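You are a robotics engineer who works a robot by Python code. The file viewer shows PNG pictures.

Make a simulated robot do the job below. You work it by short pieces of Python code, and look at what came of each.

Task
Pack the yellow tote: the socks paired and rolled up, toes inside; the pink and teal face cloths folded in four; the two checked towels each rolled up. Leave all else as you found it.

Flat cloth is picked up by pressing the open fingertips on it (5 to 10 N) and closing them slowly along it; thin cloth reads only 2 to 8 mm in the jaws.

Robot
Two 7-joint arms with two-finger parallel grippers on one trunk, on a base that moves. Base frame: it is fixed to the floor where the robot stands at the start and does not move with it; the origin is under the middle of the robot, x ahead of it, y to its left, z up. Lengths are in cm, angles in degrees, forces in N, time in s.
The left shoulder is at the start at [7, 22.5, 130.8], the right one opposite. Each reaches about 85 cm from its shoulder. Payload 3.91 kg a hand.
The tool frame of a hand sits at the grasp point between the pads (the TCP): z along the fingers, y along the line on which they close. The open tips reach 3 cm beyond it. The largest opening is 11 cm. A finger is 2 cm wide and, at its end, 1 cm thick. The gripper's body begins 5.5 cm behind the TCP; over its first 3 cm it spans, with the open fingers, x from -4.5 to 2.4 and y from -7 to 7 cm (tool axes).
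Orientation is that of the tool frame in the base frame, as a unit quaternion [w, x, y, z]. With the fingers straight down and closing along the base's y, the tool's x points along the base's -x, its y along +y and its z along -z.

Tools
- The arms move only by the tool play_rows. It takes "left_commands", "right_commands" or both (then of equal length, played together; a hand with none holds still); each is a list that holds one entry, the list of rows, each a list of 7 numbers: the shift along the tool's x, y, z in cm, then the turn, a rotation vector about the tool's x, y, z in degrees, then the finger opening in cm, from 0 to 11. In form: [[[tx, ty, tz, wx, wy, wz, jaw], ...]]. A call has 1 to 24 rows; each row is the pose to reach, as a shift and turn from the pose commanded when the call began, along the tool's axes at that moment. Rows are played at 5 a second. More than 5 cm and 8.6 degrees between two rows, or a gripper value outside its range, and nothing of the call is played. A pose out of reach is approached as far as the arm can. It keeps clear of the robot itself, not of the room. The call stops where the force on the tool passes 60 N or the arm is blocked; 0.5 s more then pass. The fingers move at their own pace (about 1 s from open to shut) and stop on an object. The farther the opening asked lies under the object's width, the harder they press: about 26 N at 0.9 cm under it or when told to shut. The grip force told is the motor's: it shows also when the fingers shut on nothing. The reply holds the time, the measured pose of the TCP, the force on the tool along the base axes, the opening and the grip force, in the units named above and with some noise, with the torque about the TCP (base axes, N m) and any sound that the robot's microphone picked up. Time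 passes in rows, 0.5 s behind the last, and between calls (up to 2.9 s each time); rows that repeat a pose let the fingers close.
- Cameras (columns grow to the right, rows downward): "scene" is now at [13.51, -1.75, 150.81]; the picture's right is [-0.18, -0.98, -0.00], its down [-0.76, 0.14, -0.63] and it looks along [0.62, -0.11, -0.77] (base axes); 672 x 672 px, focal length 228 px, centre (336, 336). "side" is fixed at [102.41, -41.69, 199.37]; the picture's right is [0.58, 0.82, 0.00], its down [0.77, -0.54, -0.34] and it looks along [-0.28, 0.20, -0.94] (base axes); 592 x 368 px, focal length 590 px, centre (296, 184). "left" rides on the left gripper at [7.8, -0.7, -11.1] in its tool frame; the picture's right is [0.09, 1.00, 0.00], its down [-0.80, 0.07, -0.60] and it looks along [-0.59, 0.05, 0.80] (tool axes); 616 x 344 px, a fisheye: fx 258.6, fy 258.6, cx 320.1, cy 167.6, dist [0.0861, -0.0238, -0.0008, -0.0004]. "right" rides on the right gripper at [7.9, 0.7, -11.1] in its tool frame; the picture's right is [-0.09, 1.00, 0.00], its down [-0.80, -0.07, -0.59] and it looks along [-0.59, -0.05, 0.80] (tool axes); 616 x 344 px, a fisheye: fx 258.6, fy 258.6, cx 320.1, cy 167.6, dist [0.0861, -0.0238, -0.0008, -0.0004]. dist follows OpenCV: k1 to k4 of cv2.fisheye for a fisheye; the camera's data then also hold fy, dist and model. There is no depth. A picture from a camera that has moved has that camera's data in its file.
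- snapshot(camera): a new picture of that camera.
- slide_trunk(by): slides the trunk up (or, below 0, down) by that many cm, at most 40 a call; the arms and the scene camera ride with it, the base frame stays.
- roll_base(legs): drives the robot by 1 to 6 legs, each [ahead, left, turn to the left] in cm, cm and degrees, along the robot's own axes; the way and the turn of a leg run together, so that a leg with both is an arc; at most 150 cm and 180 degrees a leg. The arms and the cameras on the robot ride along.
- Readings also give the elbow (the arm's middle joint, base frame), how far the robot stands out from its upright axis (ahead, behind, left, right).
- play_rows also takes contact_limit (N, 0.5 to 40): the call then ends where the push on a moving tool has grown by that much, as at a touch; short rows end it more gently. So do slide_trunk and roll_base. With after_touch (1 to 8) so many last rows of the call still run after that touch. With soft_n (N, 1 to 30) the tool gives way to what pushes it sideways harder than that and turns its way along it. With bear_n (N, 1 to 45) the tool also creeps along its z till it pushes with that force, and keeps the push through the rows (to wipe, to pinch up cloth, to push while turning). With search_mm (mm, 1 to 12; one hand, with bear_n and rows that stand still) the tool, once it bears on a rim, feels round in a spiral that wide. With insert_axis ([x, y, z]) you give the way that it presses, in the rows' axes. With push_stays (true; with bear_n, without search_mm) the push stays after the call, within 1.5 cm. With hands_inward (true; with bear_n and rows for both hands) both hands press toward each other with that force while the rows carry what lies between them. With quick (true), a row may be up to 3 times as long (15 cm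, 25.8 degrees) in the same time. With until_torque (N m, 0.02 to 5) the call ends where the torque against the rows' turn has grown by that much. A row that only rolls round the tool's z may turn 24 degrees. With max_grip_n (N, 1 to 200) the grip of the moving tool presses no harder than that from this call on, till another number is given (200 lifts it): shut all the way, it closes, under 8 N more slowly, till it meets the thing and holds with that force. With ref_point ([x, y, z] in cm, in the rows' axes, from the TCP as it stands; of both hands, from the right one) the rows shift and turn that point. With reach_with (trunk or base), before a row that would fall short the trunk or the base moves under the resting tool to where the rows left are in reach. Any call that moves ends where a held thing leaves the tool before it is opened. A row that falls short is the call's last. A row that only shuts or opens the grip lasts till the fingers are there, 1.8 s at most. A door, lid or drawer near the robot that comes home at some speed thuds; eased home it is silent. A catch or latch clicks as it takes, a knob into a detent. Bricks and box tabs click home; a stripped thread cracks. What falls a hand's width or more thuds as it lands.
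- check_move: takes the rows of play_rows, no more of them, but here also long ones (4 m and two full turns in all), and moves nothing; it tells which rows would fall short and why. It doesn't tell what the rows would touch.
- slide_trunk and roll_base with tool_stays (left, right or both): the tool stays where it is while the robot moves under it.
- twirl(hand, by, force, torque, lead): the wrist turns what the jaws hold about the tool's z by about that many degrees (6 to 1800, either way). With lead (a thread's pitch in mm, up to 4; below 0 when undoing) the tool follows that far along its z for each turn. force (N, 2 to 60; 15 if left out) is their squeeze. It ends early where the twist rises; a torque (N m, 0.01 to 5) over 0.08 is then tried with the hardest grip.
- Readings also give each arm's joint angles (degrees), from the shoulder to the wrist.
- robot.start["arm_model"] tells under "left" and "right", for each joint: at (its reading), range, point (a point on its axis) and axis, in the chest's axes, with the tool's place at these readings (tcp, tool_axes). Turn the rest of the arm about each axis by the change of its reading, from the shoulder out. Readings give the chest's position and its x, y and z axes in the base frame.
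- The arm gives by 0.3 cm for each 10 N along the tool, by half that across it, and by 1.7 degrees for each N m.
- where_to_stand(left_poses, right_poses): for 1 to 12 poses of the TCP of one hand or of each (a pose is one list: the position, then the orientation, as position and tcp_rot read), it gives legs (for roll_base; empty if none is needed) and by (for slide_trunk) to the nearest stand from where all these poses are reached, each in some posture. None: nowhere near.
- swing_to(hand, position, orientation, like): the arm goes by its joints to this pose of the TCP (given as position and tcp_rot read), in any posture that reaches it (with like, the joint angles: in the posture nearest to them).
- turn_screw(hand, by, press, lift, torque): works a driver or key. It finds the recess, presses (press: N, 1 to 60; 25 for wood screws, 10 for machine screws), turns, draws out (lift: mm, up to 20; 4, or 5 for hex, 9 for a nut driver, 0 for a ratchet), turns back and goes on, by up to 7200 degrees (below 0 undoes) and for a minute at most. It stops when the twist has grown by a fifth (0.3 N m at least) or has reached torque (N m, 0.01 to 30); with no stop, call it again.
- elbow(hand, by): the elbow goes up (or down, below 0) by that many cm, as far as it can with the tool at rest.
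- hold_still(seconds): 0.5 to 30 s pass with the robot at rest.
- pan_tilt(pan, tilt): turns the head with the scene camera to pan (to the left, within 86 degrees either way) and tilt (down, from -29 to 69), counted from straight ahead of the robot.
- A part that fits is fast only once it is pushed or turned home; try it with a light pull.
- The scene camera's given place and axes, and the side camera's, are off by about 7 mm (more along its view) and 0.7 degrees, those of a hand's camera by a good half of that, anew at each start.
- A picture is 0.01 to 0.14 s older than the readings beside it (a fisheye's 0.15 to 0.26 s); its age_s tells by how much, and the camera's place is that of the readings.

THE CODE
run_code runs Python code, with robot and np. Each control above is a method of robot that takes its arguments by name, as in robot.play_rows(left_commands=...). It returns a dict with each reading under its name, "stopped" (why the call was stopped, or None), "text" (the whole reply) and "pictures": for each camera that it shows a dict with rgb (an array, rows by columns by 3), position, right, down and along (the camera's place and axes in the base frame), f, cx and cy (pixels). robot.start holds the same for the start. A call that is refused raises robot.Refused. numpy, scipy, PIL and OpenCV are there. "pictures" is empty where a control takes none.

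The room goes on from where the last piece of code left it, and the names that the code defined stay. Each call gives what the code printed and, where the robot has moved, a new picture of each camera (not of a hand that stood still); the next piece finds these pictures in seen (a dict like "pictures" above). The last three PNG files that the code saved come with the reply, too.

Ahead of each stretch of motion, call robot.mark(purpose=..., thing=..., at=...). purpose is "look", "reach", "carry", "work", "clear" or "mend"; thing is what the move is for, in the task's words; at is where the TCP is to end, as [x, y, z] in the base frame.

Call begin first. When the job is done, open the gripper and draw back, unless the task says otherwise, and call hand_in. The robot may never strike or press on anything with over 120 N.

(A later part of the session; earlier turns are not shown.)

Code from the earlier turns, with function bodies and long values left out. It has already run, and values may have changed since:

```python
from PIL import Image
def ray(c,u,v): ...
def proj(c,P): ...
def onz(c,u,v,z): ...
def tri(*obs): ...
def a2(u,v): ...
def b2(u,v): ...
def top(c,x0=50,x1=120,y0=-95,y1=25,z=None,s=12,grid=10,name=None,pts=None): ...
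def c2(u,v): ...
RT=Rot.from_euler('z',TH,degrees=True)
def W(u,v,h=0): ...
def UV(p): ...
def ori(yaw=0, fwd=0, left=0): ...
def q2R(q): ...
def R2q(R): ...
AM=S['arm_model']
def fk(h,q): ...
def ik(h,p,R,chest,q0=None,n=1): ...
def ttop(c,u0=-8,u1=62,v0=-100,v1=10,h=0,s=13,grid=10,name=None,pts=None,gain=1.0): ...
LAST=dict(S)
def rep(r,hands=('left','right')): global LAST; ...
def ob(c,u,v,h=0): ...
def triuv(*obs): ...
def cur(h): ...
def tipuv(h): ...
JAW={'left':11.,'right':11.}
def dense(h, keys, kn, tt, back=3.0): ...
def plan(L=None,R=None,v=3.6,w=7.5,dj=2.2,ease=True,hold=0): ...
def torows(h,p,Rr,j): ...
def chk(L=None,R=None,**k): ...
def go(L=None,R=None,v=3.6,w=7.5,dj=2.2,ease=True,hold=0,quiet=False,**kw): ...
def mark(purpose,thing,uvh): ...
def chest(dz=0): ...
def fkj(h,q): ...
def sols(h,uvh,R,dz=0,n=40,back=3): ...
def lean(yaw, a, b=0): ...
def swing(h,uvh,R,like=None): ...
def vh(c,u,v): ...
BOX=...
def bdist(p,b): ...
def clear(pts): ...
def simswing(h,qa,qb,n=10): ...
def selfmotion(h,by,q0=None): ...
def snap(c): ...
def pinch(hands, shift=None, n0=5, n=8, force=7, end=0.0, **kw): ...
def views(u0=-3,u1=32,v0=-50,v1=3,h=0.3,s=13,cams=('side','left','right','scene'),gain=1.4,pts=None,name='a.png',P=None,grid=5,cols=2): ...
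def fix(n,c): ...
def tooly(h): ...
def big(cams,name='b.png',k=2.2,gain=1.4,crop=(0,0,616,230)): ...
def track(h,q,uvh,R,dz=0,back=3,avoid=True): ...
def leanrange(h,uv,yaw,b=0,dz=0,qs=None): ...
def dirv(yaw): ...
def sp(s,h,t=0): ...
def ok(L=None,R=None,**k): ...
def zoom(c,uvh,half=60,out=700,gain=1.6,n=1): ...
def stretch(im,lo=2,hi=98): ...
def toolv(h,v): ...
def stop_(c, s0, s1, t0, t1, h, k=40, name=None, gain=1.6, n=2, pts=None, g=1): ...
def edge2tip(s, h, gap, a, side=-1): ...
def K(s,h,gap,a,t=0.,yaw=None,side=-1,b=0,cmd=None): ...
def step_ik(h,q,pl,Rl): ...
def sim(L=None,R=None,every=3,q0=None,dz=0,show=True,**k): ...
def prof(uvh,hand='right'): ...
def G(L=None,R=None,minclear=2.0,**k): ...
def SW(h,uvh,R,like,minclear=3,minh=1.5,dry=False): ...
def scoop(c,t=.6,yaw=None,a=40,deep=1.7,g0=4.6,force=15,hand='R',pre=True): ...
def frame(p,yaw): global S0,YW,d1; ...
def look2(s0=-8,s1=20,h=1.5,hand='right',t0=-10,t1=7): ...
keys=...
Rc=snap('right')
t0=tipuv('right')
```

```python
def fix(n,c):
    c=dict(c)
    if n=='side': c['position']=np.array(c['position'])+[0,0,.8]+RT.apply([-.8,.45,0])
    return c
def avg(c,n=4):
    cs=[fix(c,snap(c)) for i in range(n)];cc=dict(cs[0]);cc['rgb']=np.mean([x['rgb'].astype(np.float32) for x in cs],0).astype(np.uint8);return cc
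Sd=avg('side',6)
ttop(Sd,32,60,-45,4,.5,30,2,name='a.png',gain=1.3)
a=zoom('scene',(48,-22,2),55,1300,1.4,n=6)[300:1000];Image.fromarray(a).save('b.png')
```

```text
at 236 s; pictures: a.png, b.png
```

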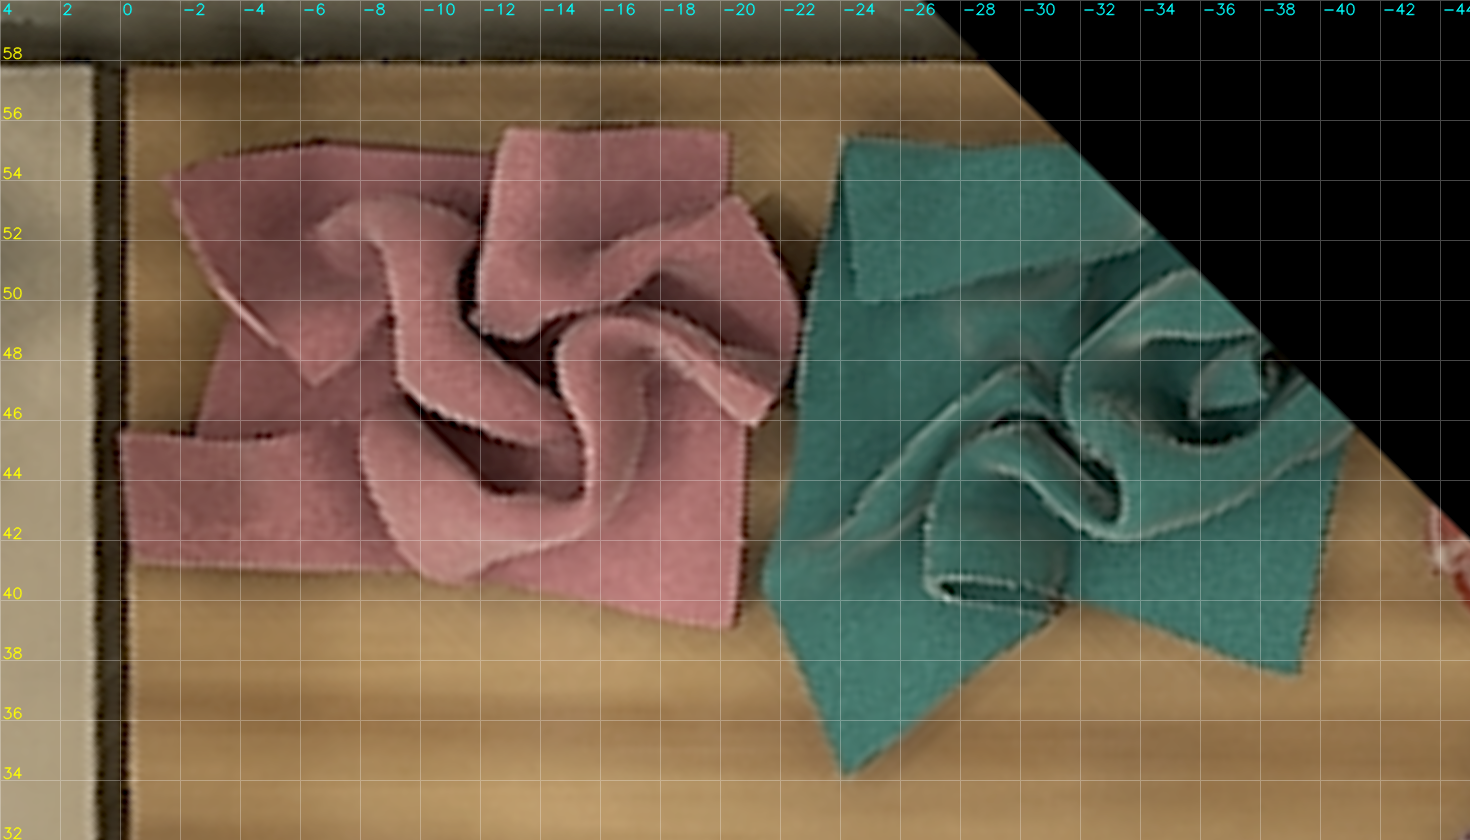

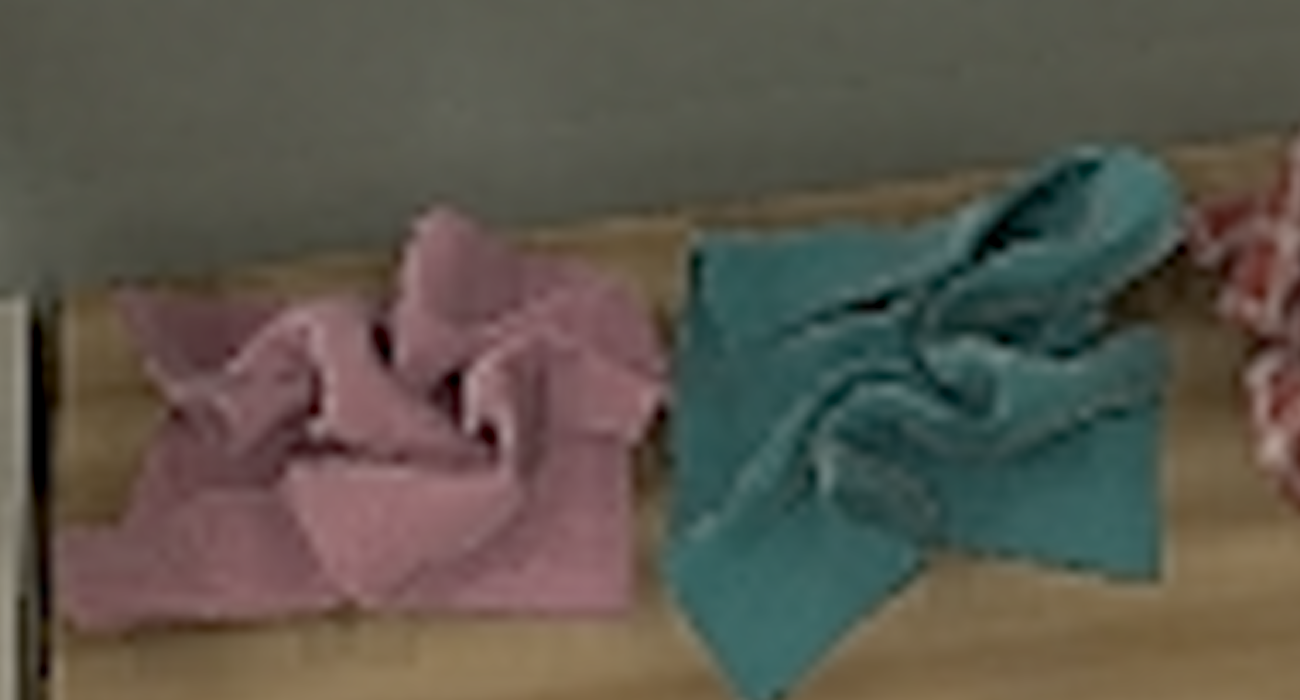

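```python
import inspect
print(BOX)
print(tipuv('left'),tipuv('right'),JAW)
```

```text
{'Lshelf': ((19.5, 1.7, 29.1), (60, 55, 32.6)), 'Lstack': ((19, 6, 32.6), (58, 50, 40.6)), 'Lbracket': ((45, 3, 21.6), (60, 9, 29.6)), 'Rshelf': ((-75, -95, 33.6), (-24, -69.5, 36.800000000000004)), 'Rboard': ((-72, -90, 35.6), (-27.5, -72, 65.6)), 'Rwall': ((-100, -120, -80), (80, -92.8, 200)), 'Fwall': ((59.5, -120, -82.4), (80, 100, 197.6)), 'tote': ((6.5, -92.3, 0), (48, -63.2, 7.6)), 'table': ((-12, -94, -3), (60, 100, 0))}
[11.98342997  0.93390951 12.97786534] [ 14.06626166 -67.95614483  13.96002398] {'left': 3.8, 'right': 6.0}
at 236 s; pictures: none, as the robot has not moved
```

```python
cs=avg('side',4);cc=avg('scene',4)
ttop(cs,-3,62,-95,8,1.0,s=12,grid=5,name='a.png',gain=1.4)
ttop(cc,-3,62,-95,8,1.0,s=12,grid=5,name='b.png',gain=1.4)
Image.fromarray(cc['rgb']).resize((1100,1100),Image.BICUBIC).save('c.png')
```

```text
at 236 s; pictures: a.png, b.png, c.png
```

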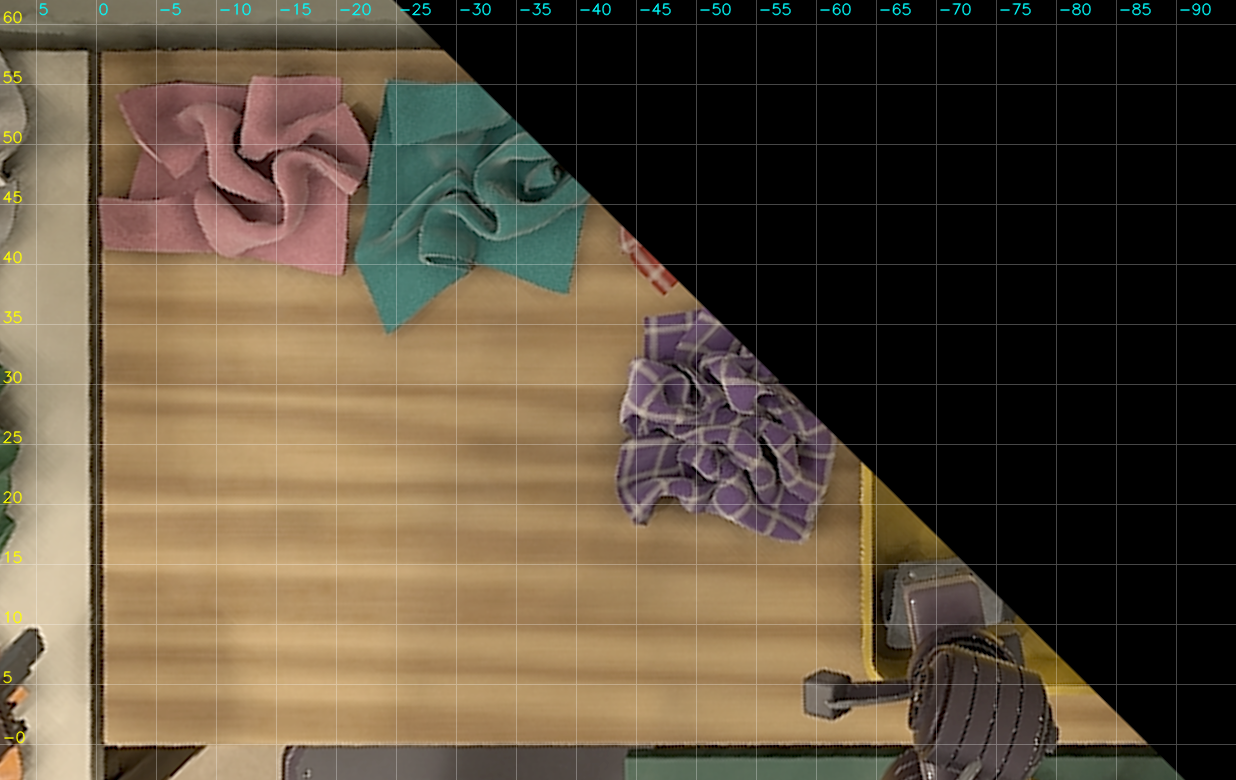

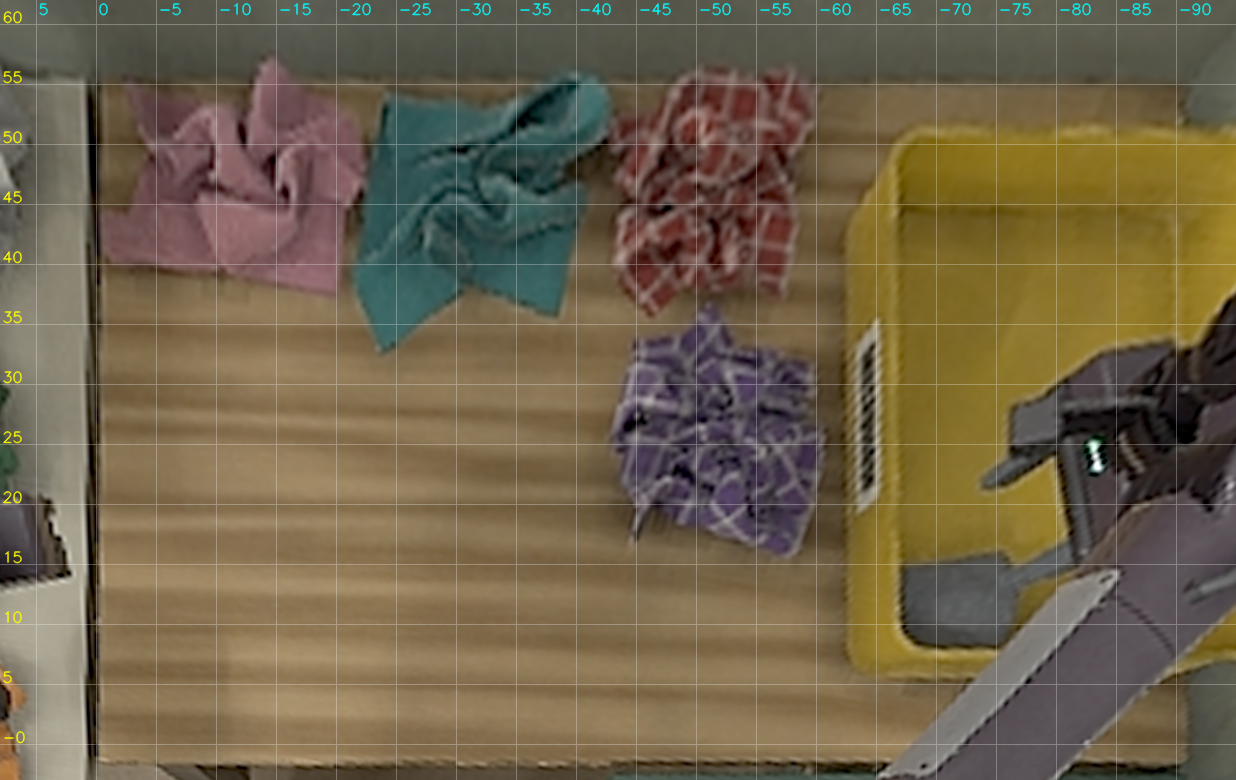

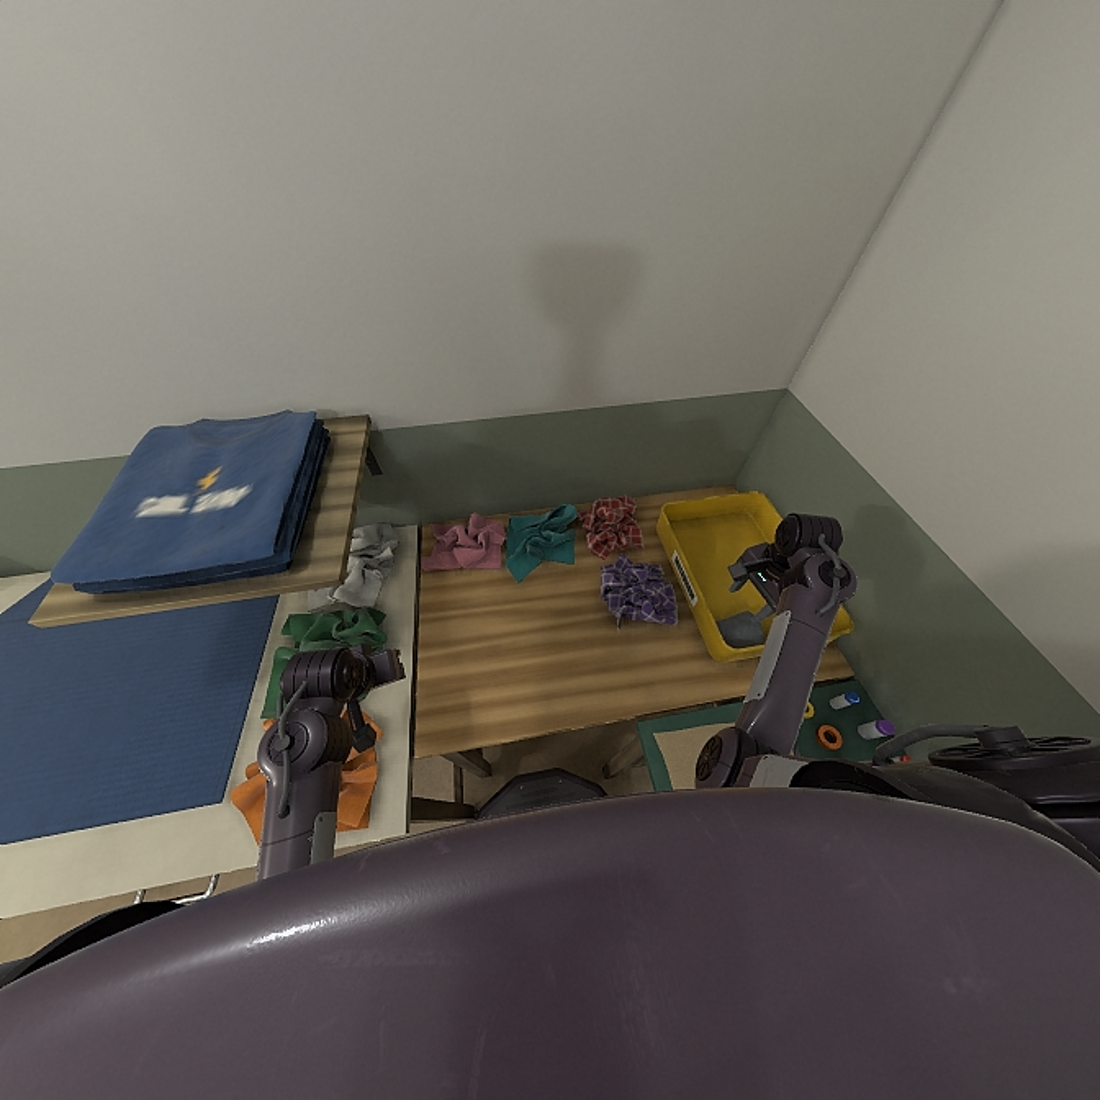

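```python
cs=avg('side',8)
ttop(cs,32,60,-42,4,1.0,s=28,grid=5,name='a.png',gain=1.3)
for dz in (0,-8,-14,-20):
  for f in (20,30,40):
    s=sols('right',(40.5,-19,0.2),ori(0,f),dz=dz,n=12)
    s2=sols('left',(43.5,-1.5,0.2),ori(0,f),dz=dz,n=12)
    print(dz,f,[(round(x[0]),x[1].round().astype(int).tolist(),clear(x[2])) for x in s[:1]],'| L',[(round(x[0]),x[1].round().astype(int).tolist(),clear(x[2])) for x in s2[:1]])
print(AM['right']['range'])
```

```text
0 20 [] | L []
0 30 [] | L []
0 40 [] | L [(13, [40, -2, 4, 15, 3, -15, -5], (0.4, 'Lshelf', 2))]
-8 20 [] | L [(28, [45, 5, -15, 31, -17, -53, 25], (-2.2, 'Lshelf', 2))]
-8 30 [(12, [47, -11, -52, 27, -9, -46, 59], (9.5, 'table', 4))] | L [(40, [43, 17, -44, 42, -27, -37, 60], (-1.6, 'Lshelf', 2))]
-8 40 [(18, [56, -5, -93, 34, -20, -37, 106], (7.8, 'table', 4))] | L [(45, [38, 22, -50, 52, -14, -33, 60], (1.7, 'Lshelf', 2))]
-14 20 [(11, [51, -12, -38, 31, -23, -60, 59], (10.7, 'table', 4))] | L [(36, [48, 13, -28, 41, -42, -54, 56], (-1.2, 'Lshelf', 2))]
-14 30 [(20, [59, -3, -74, 39, -39, -44, 101], (9.5, 'table', 4))] | L [(44, [43, 21, -39, 55, -36, -46, 65], (0.7, 'Lshelf', 3))]
-14 40 [(25, [60, 2, -88, 50, -29, -45, 109], (7.8, 'table', 4))] | L [(49, [36, 26, -43, 65, -21, -41, 61], (3.5, 'Lshelf', 3))]
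-20 20 [(15, [64, -8, -53, 31, -54, -53, 94], (10.7, 'table', 4))] | L [(34, [47, 12, -18, 50, -50, -65, 58], (0.7, 'Lshelf', 3))]
-20 30 [(23, [61, 0, -66, 49, -49, -51, 105], (9.5, 'table', 4))] | L [(40, [41, 20, -27, 63, -44, -56, 63], (1.9, 'Lshelf', 3))]
-20 40 [(29, [63, 6, -82, 60, -39, -50, 114], (7.8, 'table', 4))] | L [(50, [36, 27, -36, 73, -30, -49, 63], (4.1, 'Lshelf', 3))]
[[-66.0, 170.0], [-23.0, 147.0], [-147.0, 147.0], [2.0, 144.0], [-84.0, 84.0], [-115.0, 115.0], [-172.0, 172.0]]
at 236 s; pictures: a.png
```

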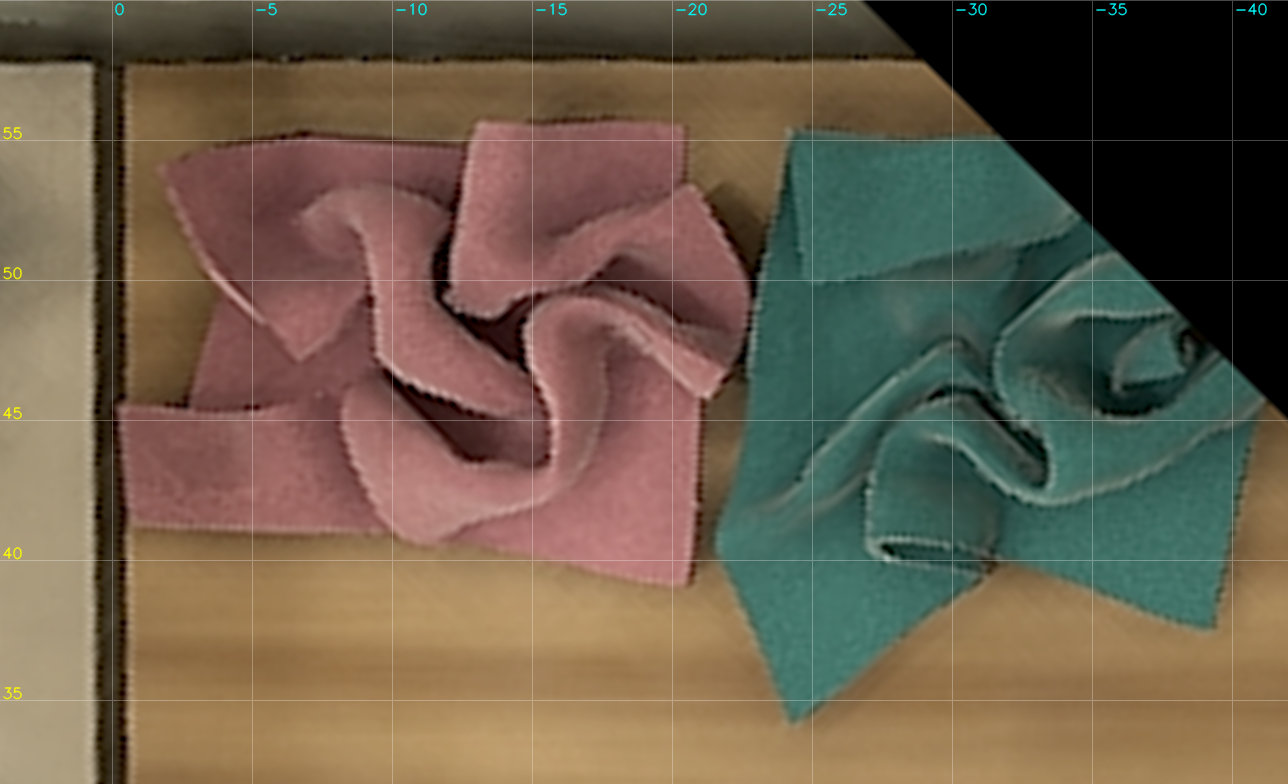

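```python
a=stretch(zoom('left',(43,-9,1),75,out=900,n=8),1,99.5)
b=stretch(zoom('side',(44,-6,1),35,out=900,n=8),1,99.5)
Image.fromarray(np.hstack([a,b])).save('a.png')
Image.fromarray(avg('left',4)['rgb']).resize((1232,688),Image.BICUBIC).save('b.png')
```

```text
at 236 s; pictures: a.png, b.png
```

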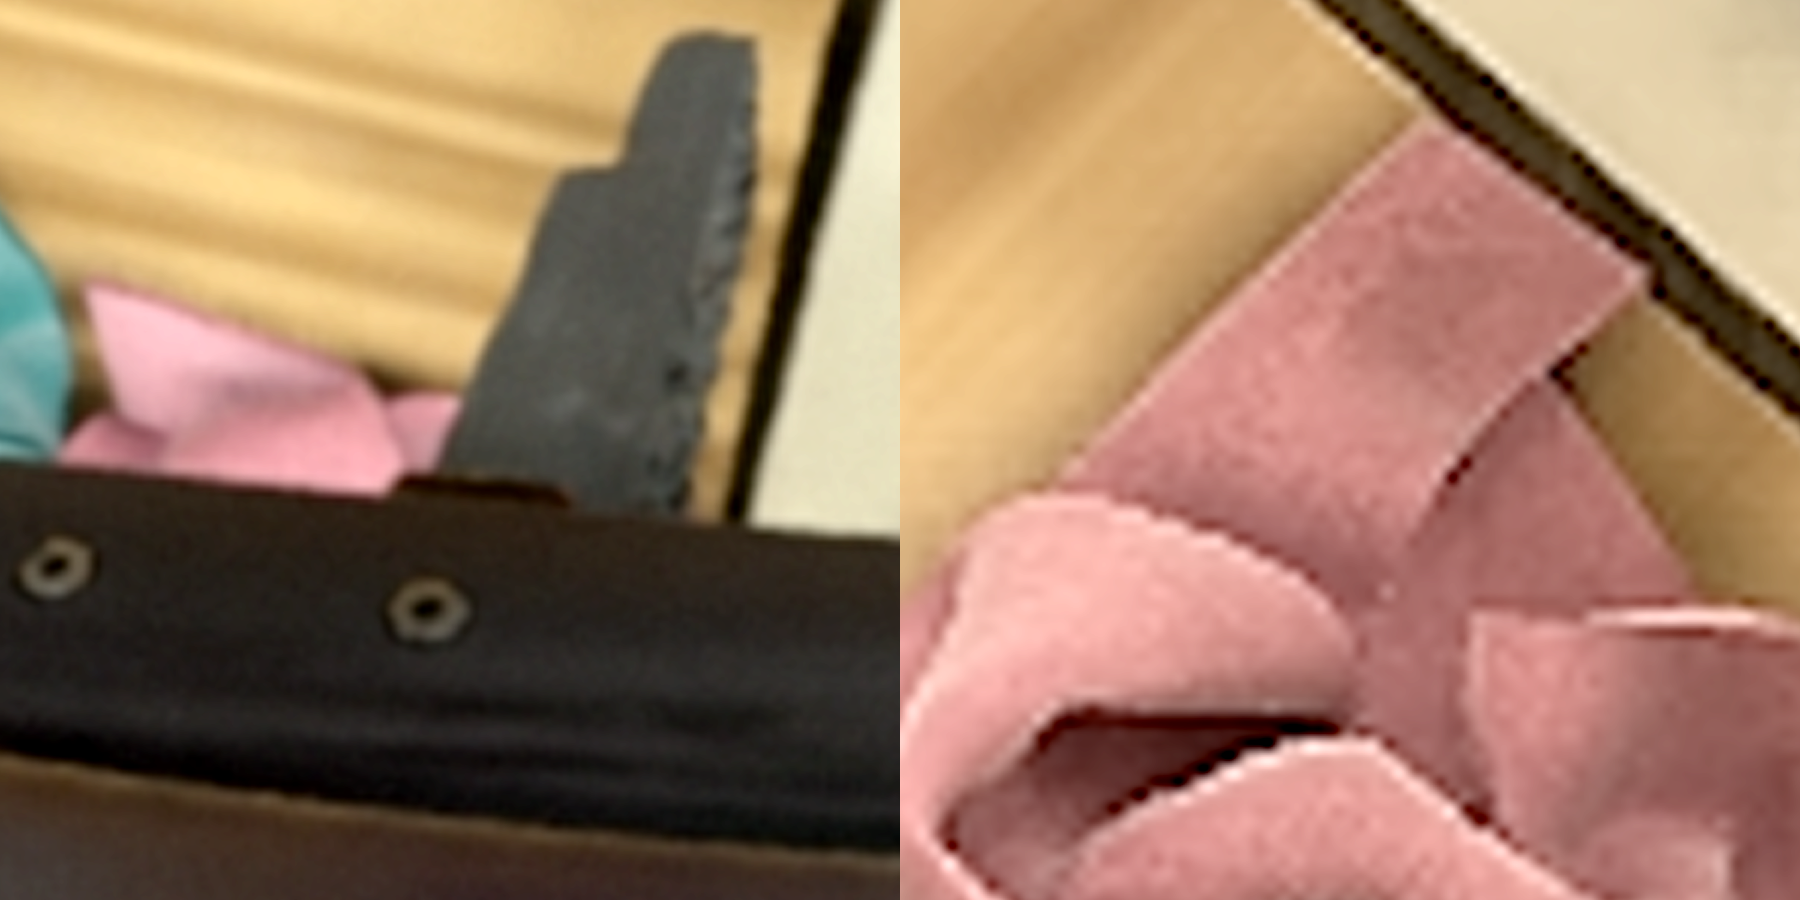

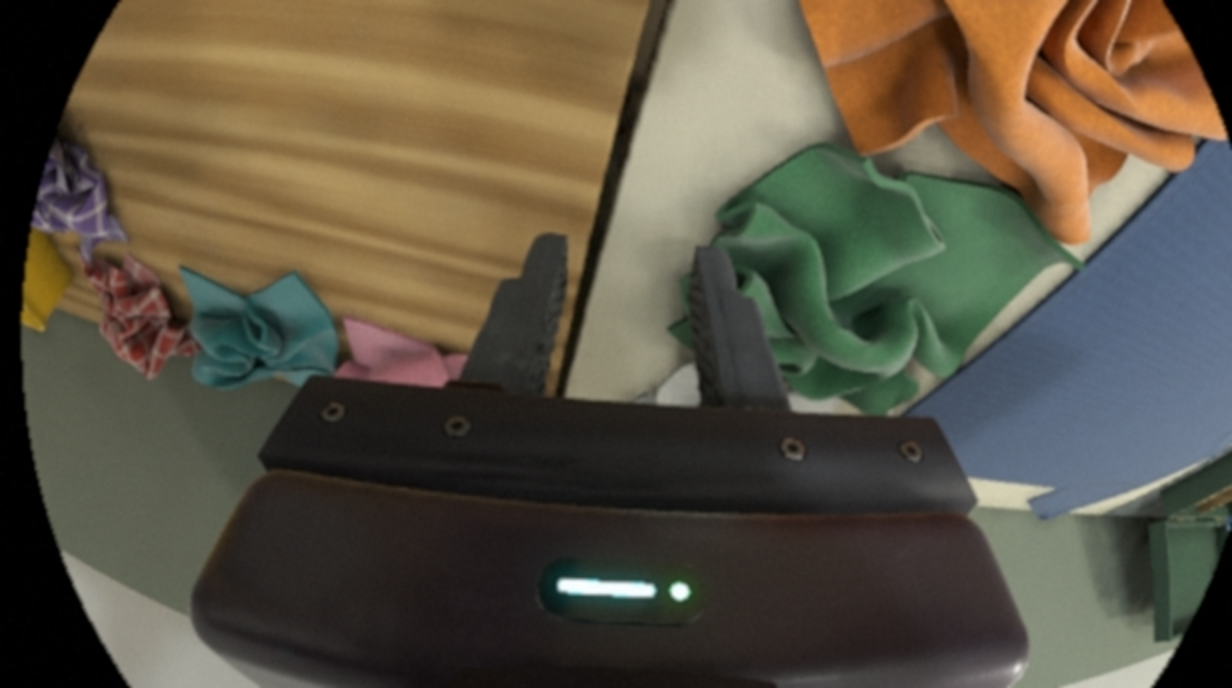

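```python
R_=[((22,-50,21),ori(-45,14),4.5),((35,-22,24),ori(0,30),3.4)]
L_=[((13,-1,20),ori(5,20),3.6),((14,-4,26),ori(0,22),3.4)]
print(ok(L_,R_)); o=sim(L_,R_,every=4)
```

```text
16 rows: every row is in reach
l 0 err 0.0 [-25  -1   3 121  -7 -78  13] elb [-31.  -0.  33.] (7.6, 'Lshelf', 4)
l 4 err 0.0 [-23   1   0 127  -8 -84  14] elb [-30.   1.  32.] (7.5, 'Lshelf', 4)
l 8 err 0.0 [-21   2  -3 131  -8 -90  15] elb [-29.   1.  32.] (8.5, 'Lshelf', 4)
l 12 err 0.0 [-18   4  -5 134  -9 -94  16] elb [-27.   2.  32.] (9.6, 'Lstack', 4)
l 15 err 0.0 [-16   4  -7 134  -9 -96  17] elb [-26.   2.  32.] (10.0, 'Lstack', 4)
left worst (7.5, 'Lshelf', 4)
r 0 err 0.0 [   8   -1   41   96  -26 -102   62] elb [-14. -46.  31.] (18.7, 'tote', 4)
r 4 err 0.0 [   2   -4   19  109   -8 -100   42] elb [-17. -44.  31.] (21.0, 'Rshelf', 0)
r 8 err 0.0 [  5   1  -3 108 -10 -94  46] elb [-15. -45.  31.] (19.7, 'Rshelf', 1)
r 12 err 0.0 [ 19   5 -26  95 -12 -87  50] elb [ -8. -47.  33.] (21.3, 'Rshelf', 0)
r 15 err 0.0 [ 31   2 -37  82 -13 -81  50] elb [ -3. -45.  36.] (19.4, 'Lshelf', 4)
right worst (18.7, 'tote', 4)
at 236 s; pictures: scene, side
```

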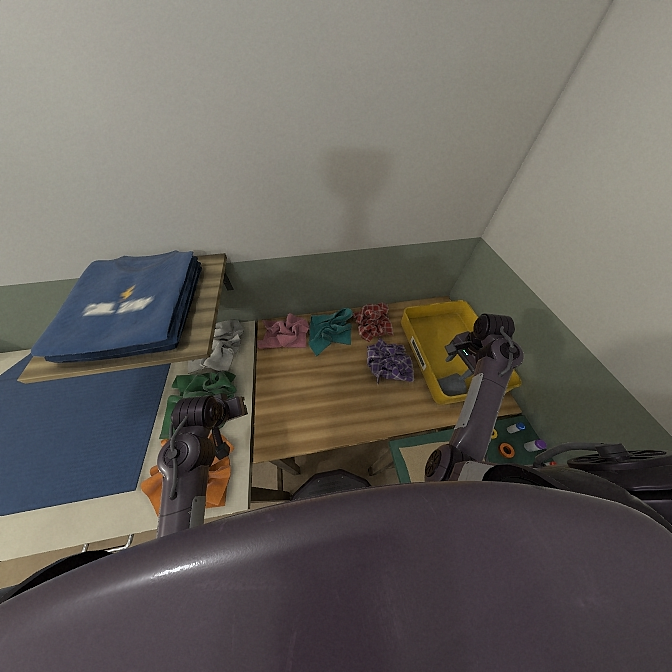

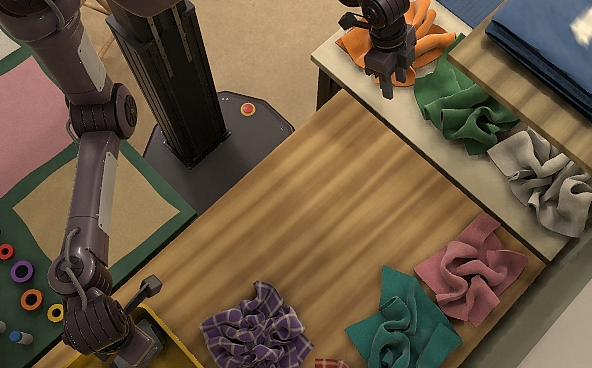

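```python
mark('reach','pink face cloth',(40.5,-18.5,0.7))
G(L_,R_,v=4.2)
r=rep(robot.slide_trunk(by=-14))
print(LAST['chest position'])
views(30,58,-32,2,0.3,s=20,cams=('right','side'),gain=1.3)
```

```text
t=239.5 stopped=None
 left tip [14.03 -3.91 25.99] gap 3.54 F [-0.3, -1.8, 0.2] q [-17   5  -7 135  -9 -96  17] elb [-27.   2.  32.]
 right tip [ 34.87 -21.98  23.8 ] gap 3.48 F [-0.6, 0.4, -0.4] q [ 35   4 -38  81 -35 -80  73] elb [ -1. -46.  37.]
 >> left joints allow a turn about the tool's z of: [0.0, -180.0] | right joints allow a turn about the tool's z of: [170.0, -350.0] | stops so far: 2
t=241.8 stopped=None
 left tip [14.   -3.92 12.05] gap 3.54 F [-0.2, -2.2, 1.1] q [-17   5  -7 135  -9 -96  18] elb [-27.   2.  18.]
 right tip [ 34.87 -21.96   9.9 ] gap 3.48 F [0.0, -0.5, -0.5] q [ 35   4 -38  80 -35 -80  73] elb [ -1. -46.  23.]
 >> stops so far: 2
[30.81, -19.88, 126.9]
at 242 s; pictures: scene, right, left, side, a.png
```

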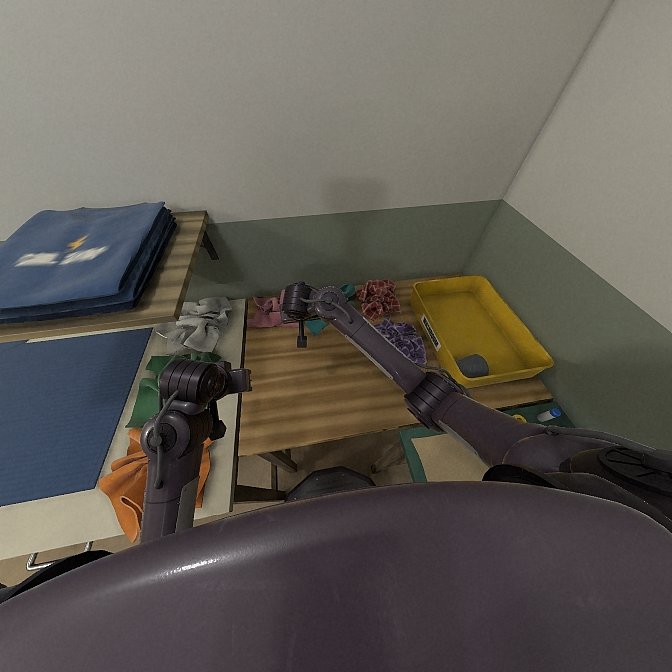

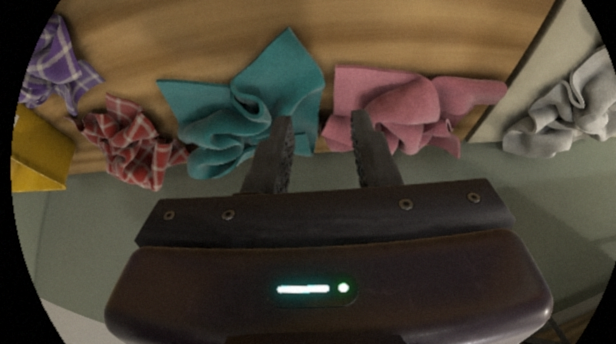

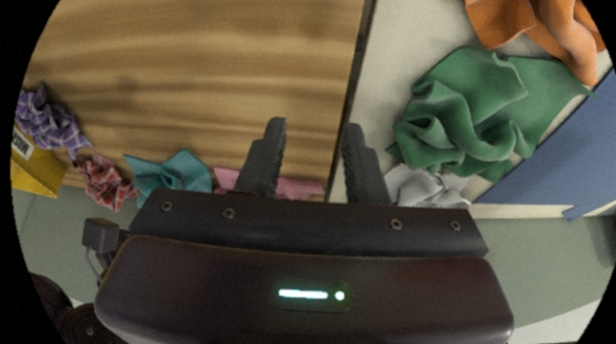

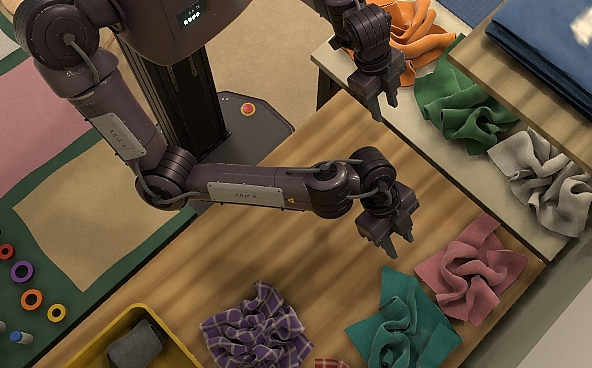

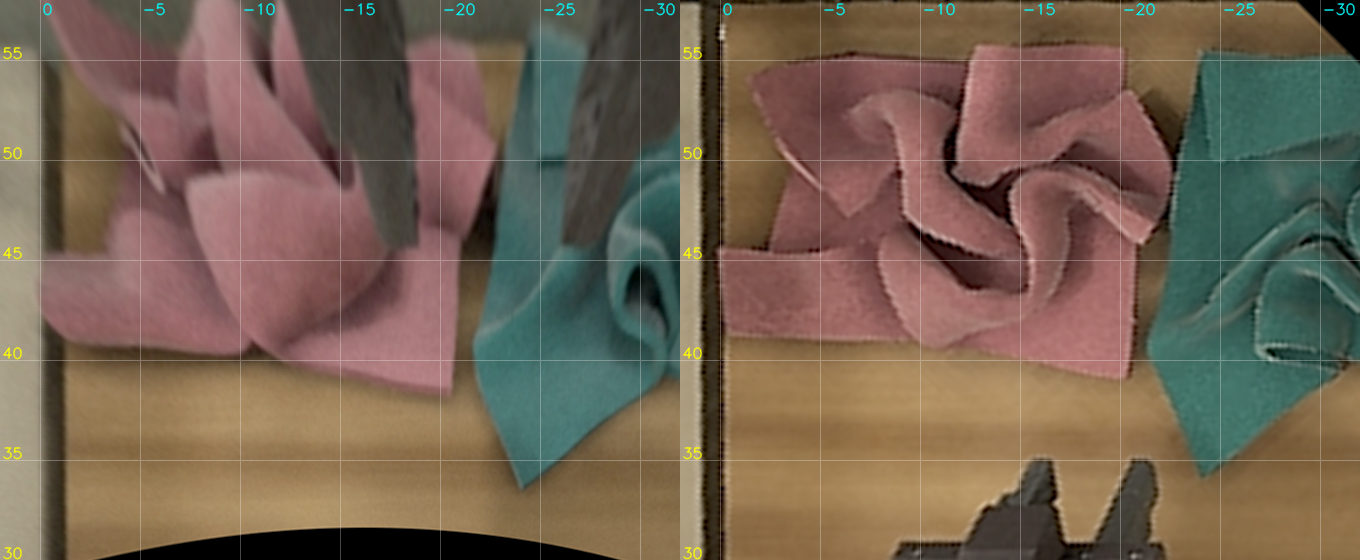

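```python
G(R=[((39.6,-18.3,3.6),ori(4,30),3.4),((41.0,-17.8,1.15),ori(5,30),3.4)],v=3)
a=stretch(zoom('right',(41,-18,0.5),70,out=700,n=2),1,99)
pinch(['right'],{'right':0},n0=3,n=7)
b=stretch(zoom('right',(41,-18,0.5),70,out=700,n=2),1,99)
Image.fromarray(np.hstack([a,b])).save('a.png')
```

```text
t=243.2 stopped=None
 right tip [ 41.1  -17.75   1.2 ] gap 3.48 F [-0.9, -0.1, -0.6] q [ 48  -5 -54  44 -21 -58  66] elb [  3. -41.  28.]
 >> right joints allow a turn about the tool's z of: [70.0, -330.0] | stops so far: 2
t=256.3 stopped=None
 right tip [ 41.59 -17.56   0.75] gap 0.64 F [-0.9, -0.7, 7.6] q [ 49  -7 -53  40 -20 -55  64] elb [  3. -40.  29.]
 >> right joints allow a turn about the tool's z of: [70.0, -330.0] | stops so far: 2
at 256 s; pictures: scene, right, side, a.png
```

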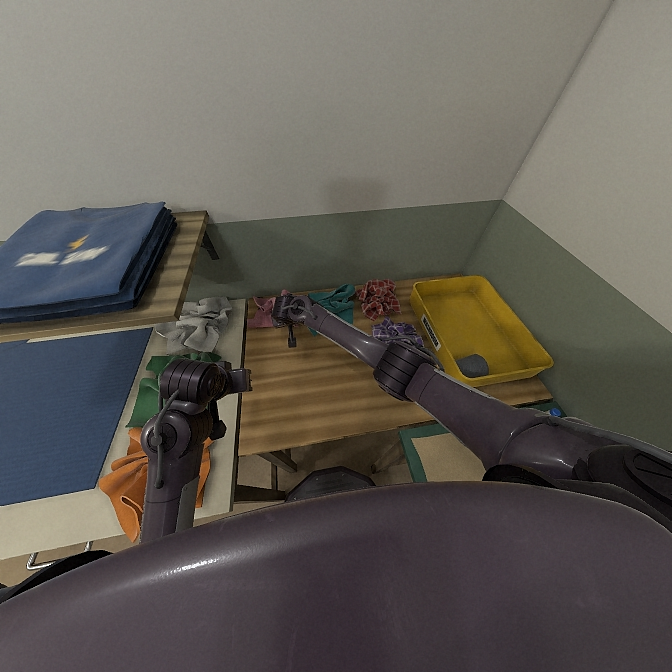

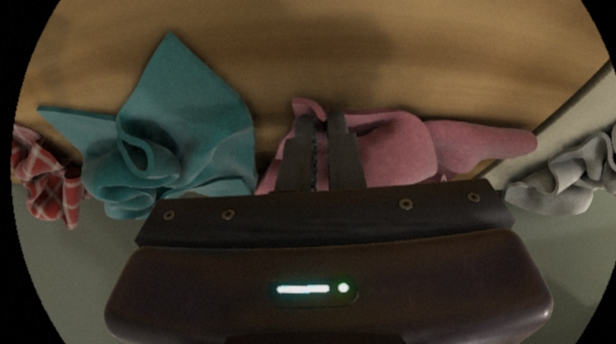

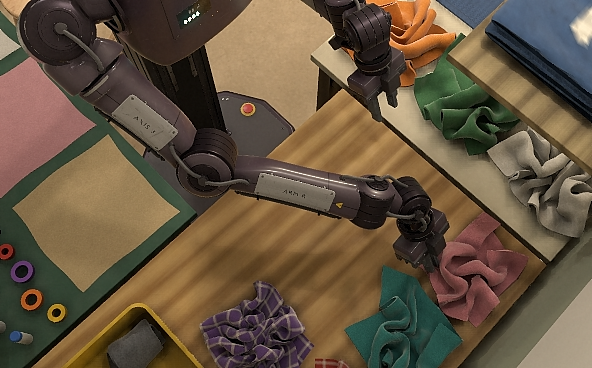

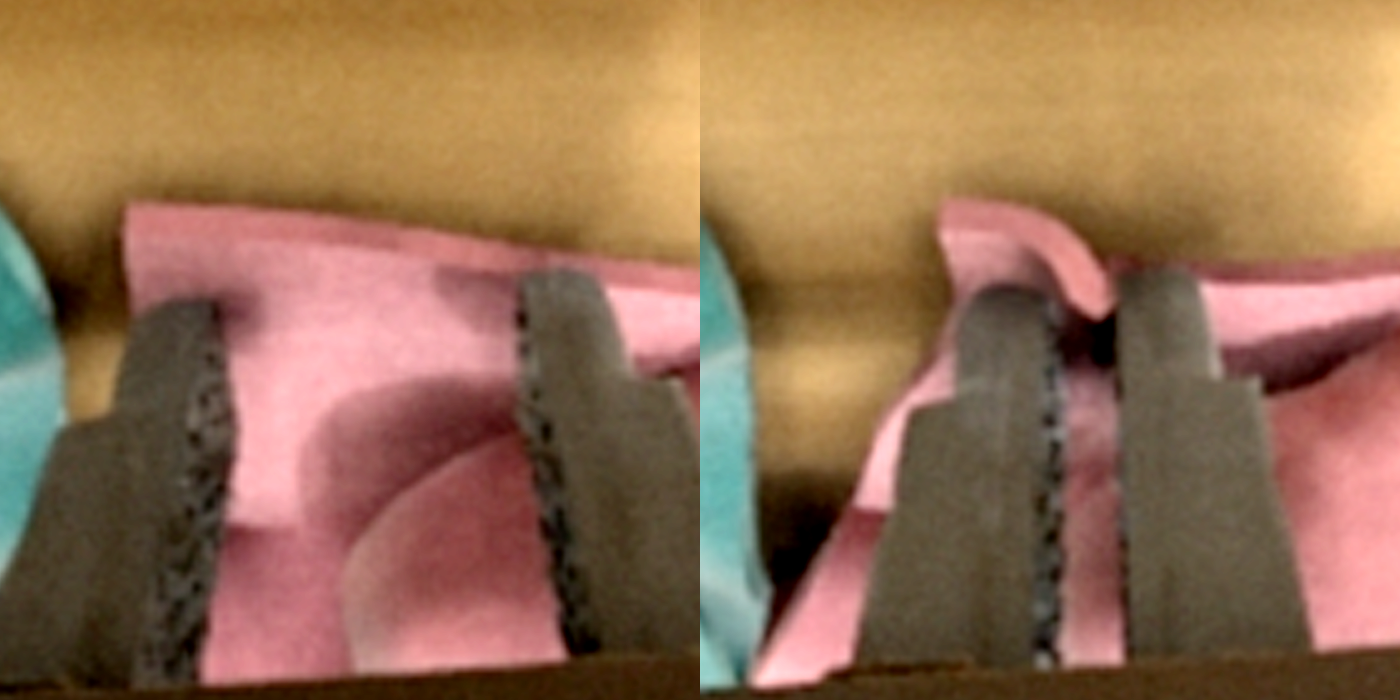

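```python
R_=[((39,-17,9),ori(5,33),0),((32,-18,26),ori(3,48),0),((24,-24,41),ori(0,65),0)]
print(ok(None,R_)); o=sim(None,R_,every=3)
```

```text
14 rows: every row is in reach
r 0 err 0.0 [ 49  -5 -52  45 -22 -58  65] elb [  3. -40.  28.] (11.7, 'table', 4)
r 3 err 0.0 [ 44   0 -47  71 -29 -76  70] elb [  2. -43.  26.] (12.8, 'Lshelf', 3)
r 6 err 0.0 [ 41   4 -46  93 -30 -88  73] elb [  1. -45.  25.] (14.2, 'Lshelf', 3)
r 9 err 0.0 [ 41   7 -45 111 -31 -98  74] elb [  1. -47.  25.] (17.9, 'Lshelf', 4)
r 12 err 0.0 [  40    9  -41  127  -32 -106   72] elb [  1. -48.  25.] (17.9, 'tote', 1)
r 13 err 0.0 [  40   10  -40  130  -32 -107   71] elb [  1. -48.  25.] (17.8, 'tote', 1)
right worst (11.7, 'table', 4)
at 256 s; pictures: scene, side
```

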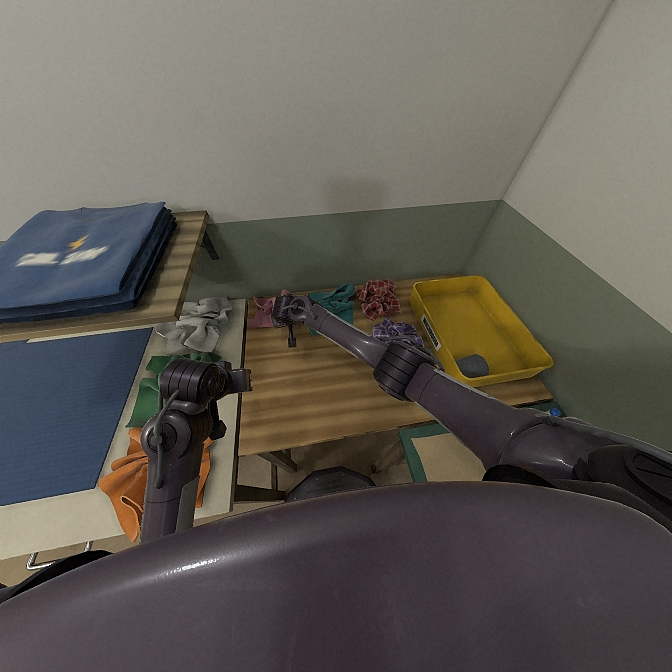

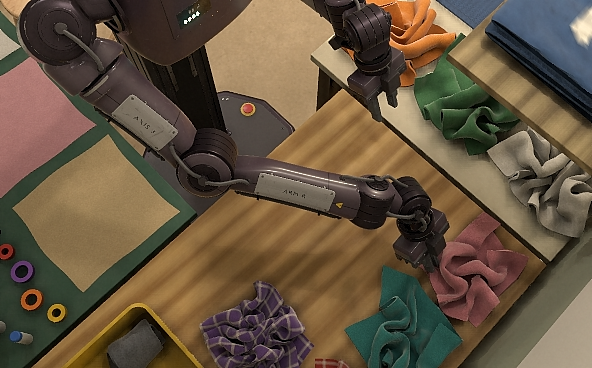

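```python
R_=[((40,-16.5,9),ori(5,35),0),((36,-16,25),ori(3,52),0),((28,-20,41),ori(0,72),0)]
o=sim(None,R_,every=20)
mark('work','pink face cloth',(28,-20,41))
G(R=R_,v=3.6,hold=2)
Image.fromarray(np.hstack([zoom('side',(28,-20,22),130,out=800,gain=1.3),zoom('scene',(28,-20,22),130,out=800,gain=1.3)])).save('a.png')
```

```text
r 0 err 0.0 [ 49  -5 -53  45 -21 -58  65] elb [  3. -40.  28.] (11.8, 'table', 4)
r 12 err 0.0 [ 58  18 -59 120 -20 -99  81] elb [  5. -52.  33.] (20.0, 'Rshelf', 0)
right worst (11.8, 'table', 4)
t=259.4 stopped=None
 right tip [ 28.04 -20.22  40.61] gap 0.38 F [0.1, 2.0, -0.8] q [  59   18  -60  121  -20 -100   82] elb [  6. -53.  33.]
 >> right joints allow a turn about the tool's z of: [140.0, -60.0] | stops so far: 2
at 260 s; pictures: scene, right, side, a.png
```

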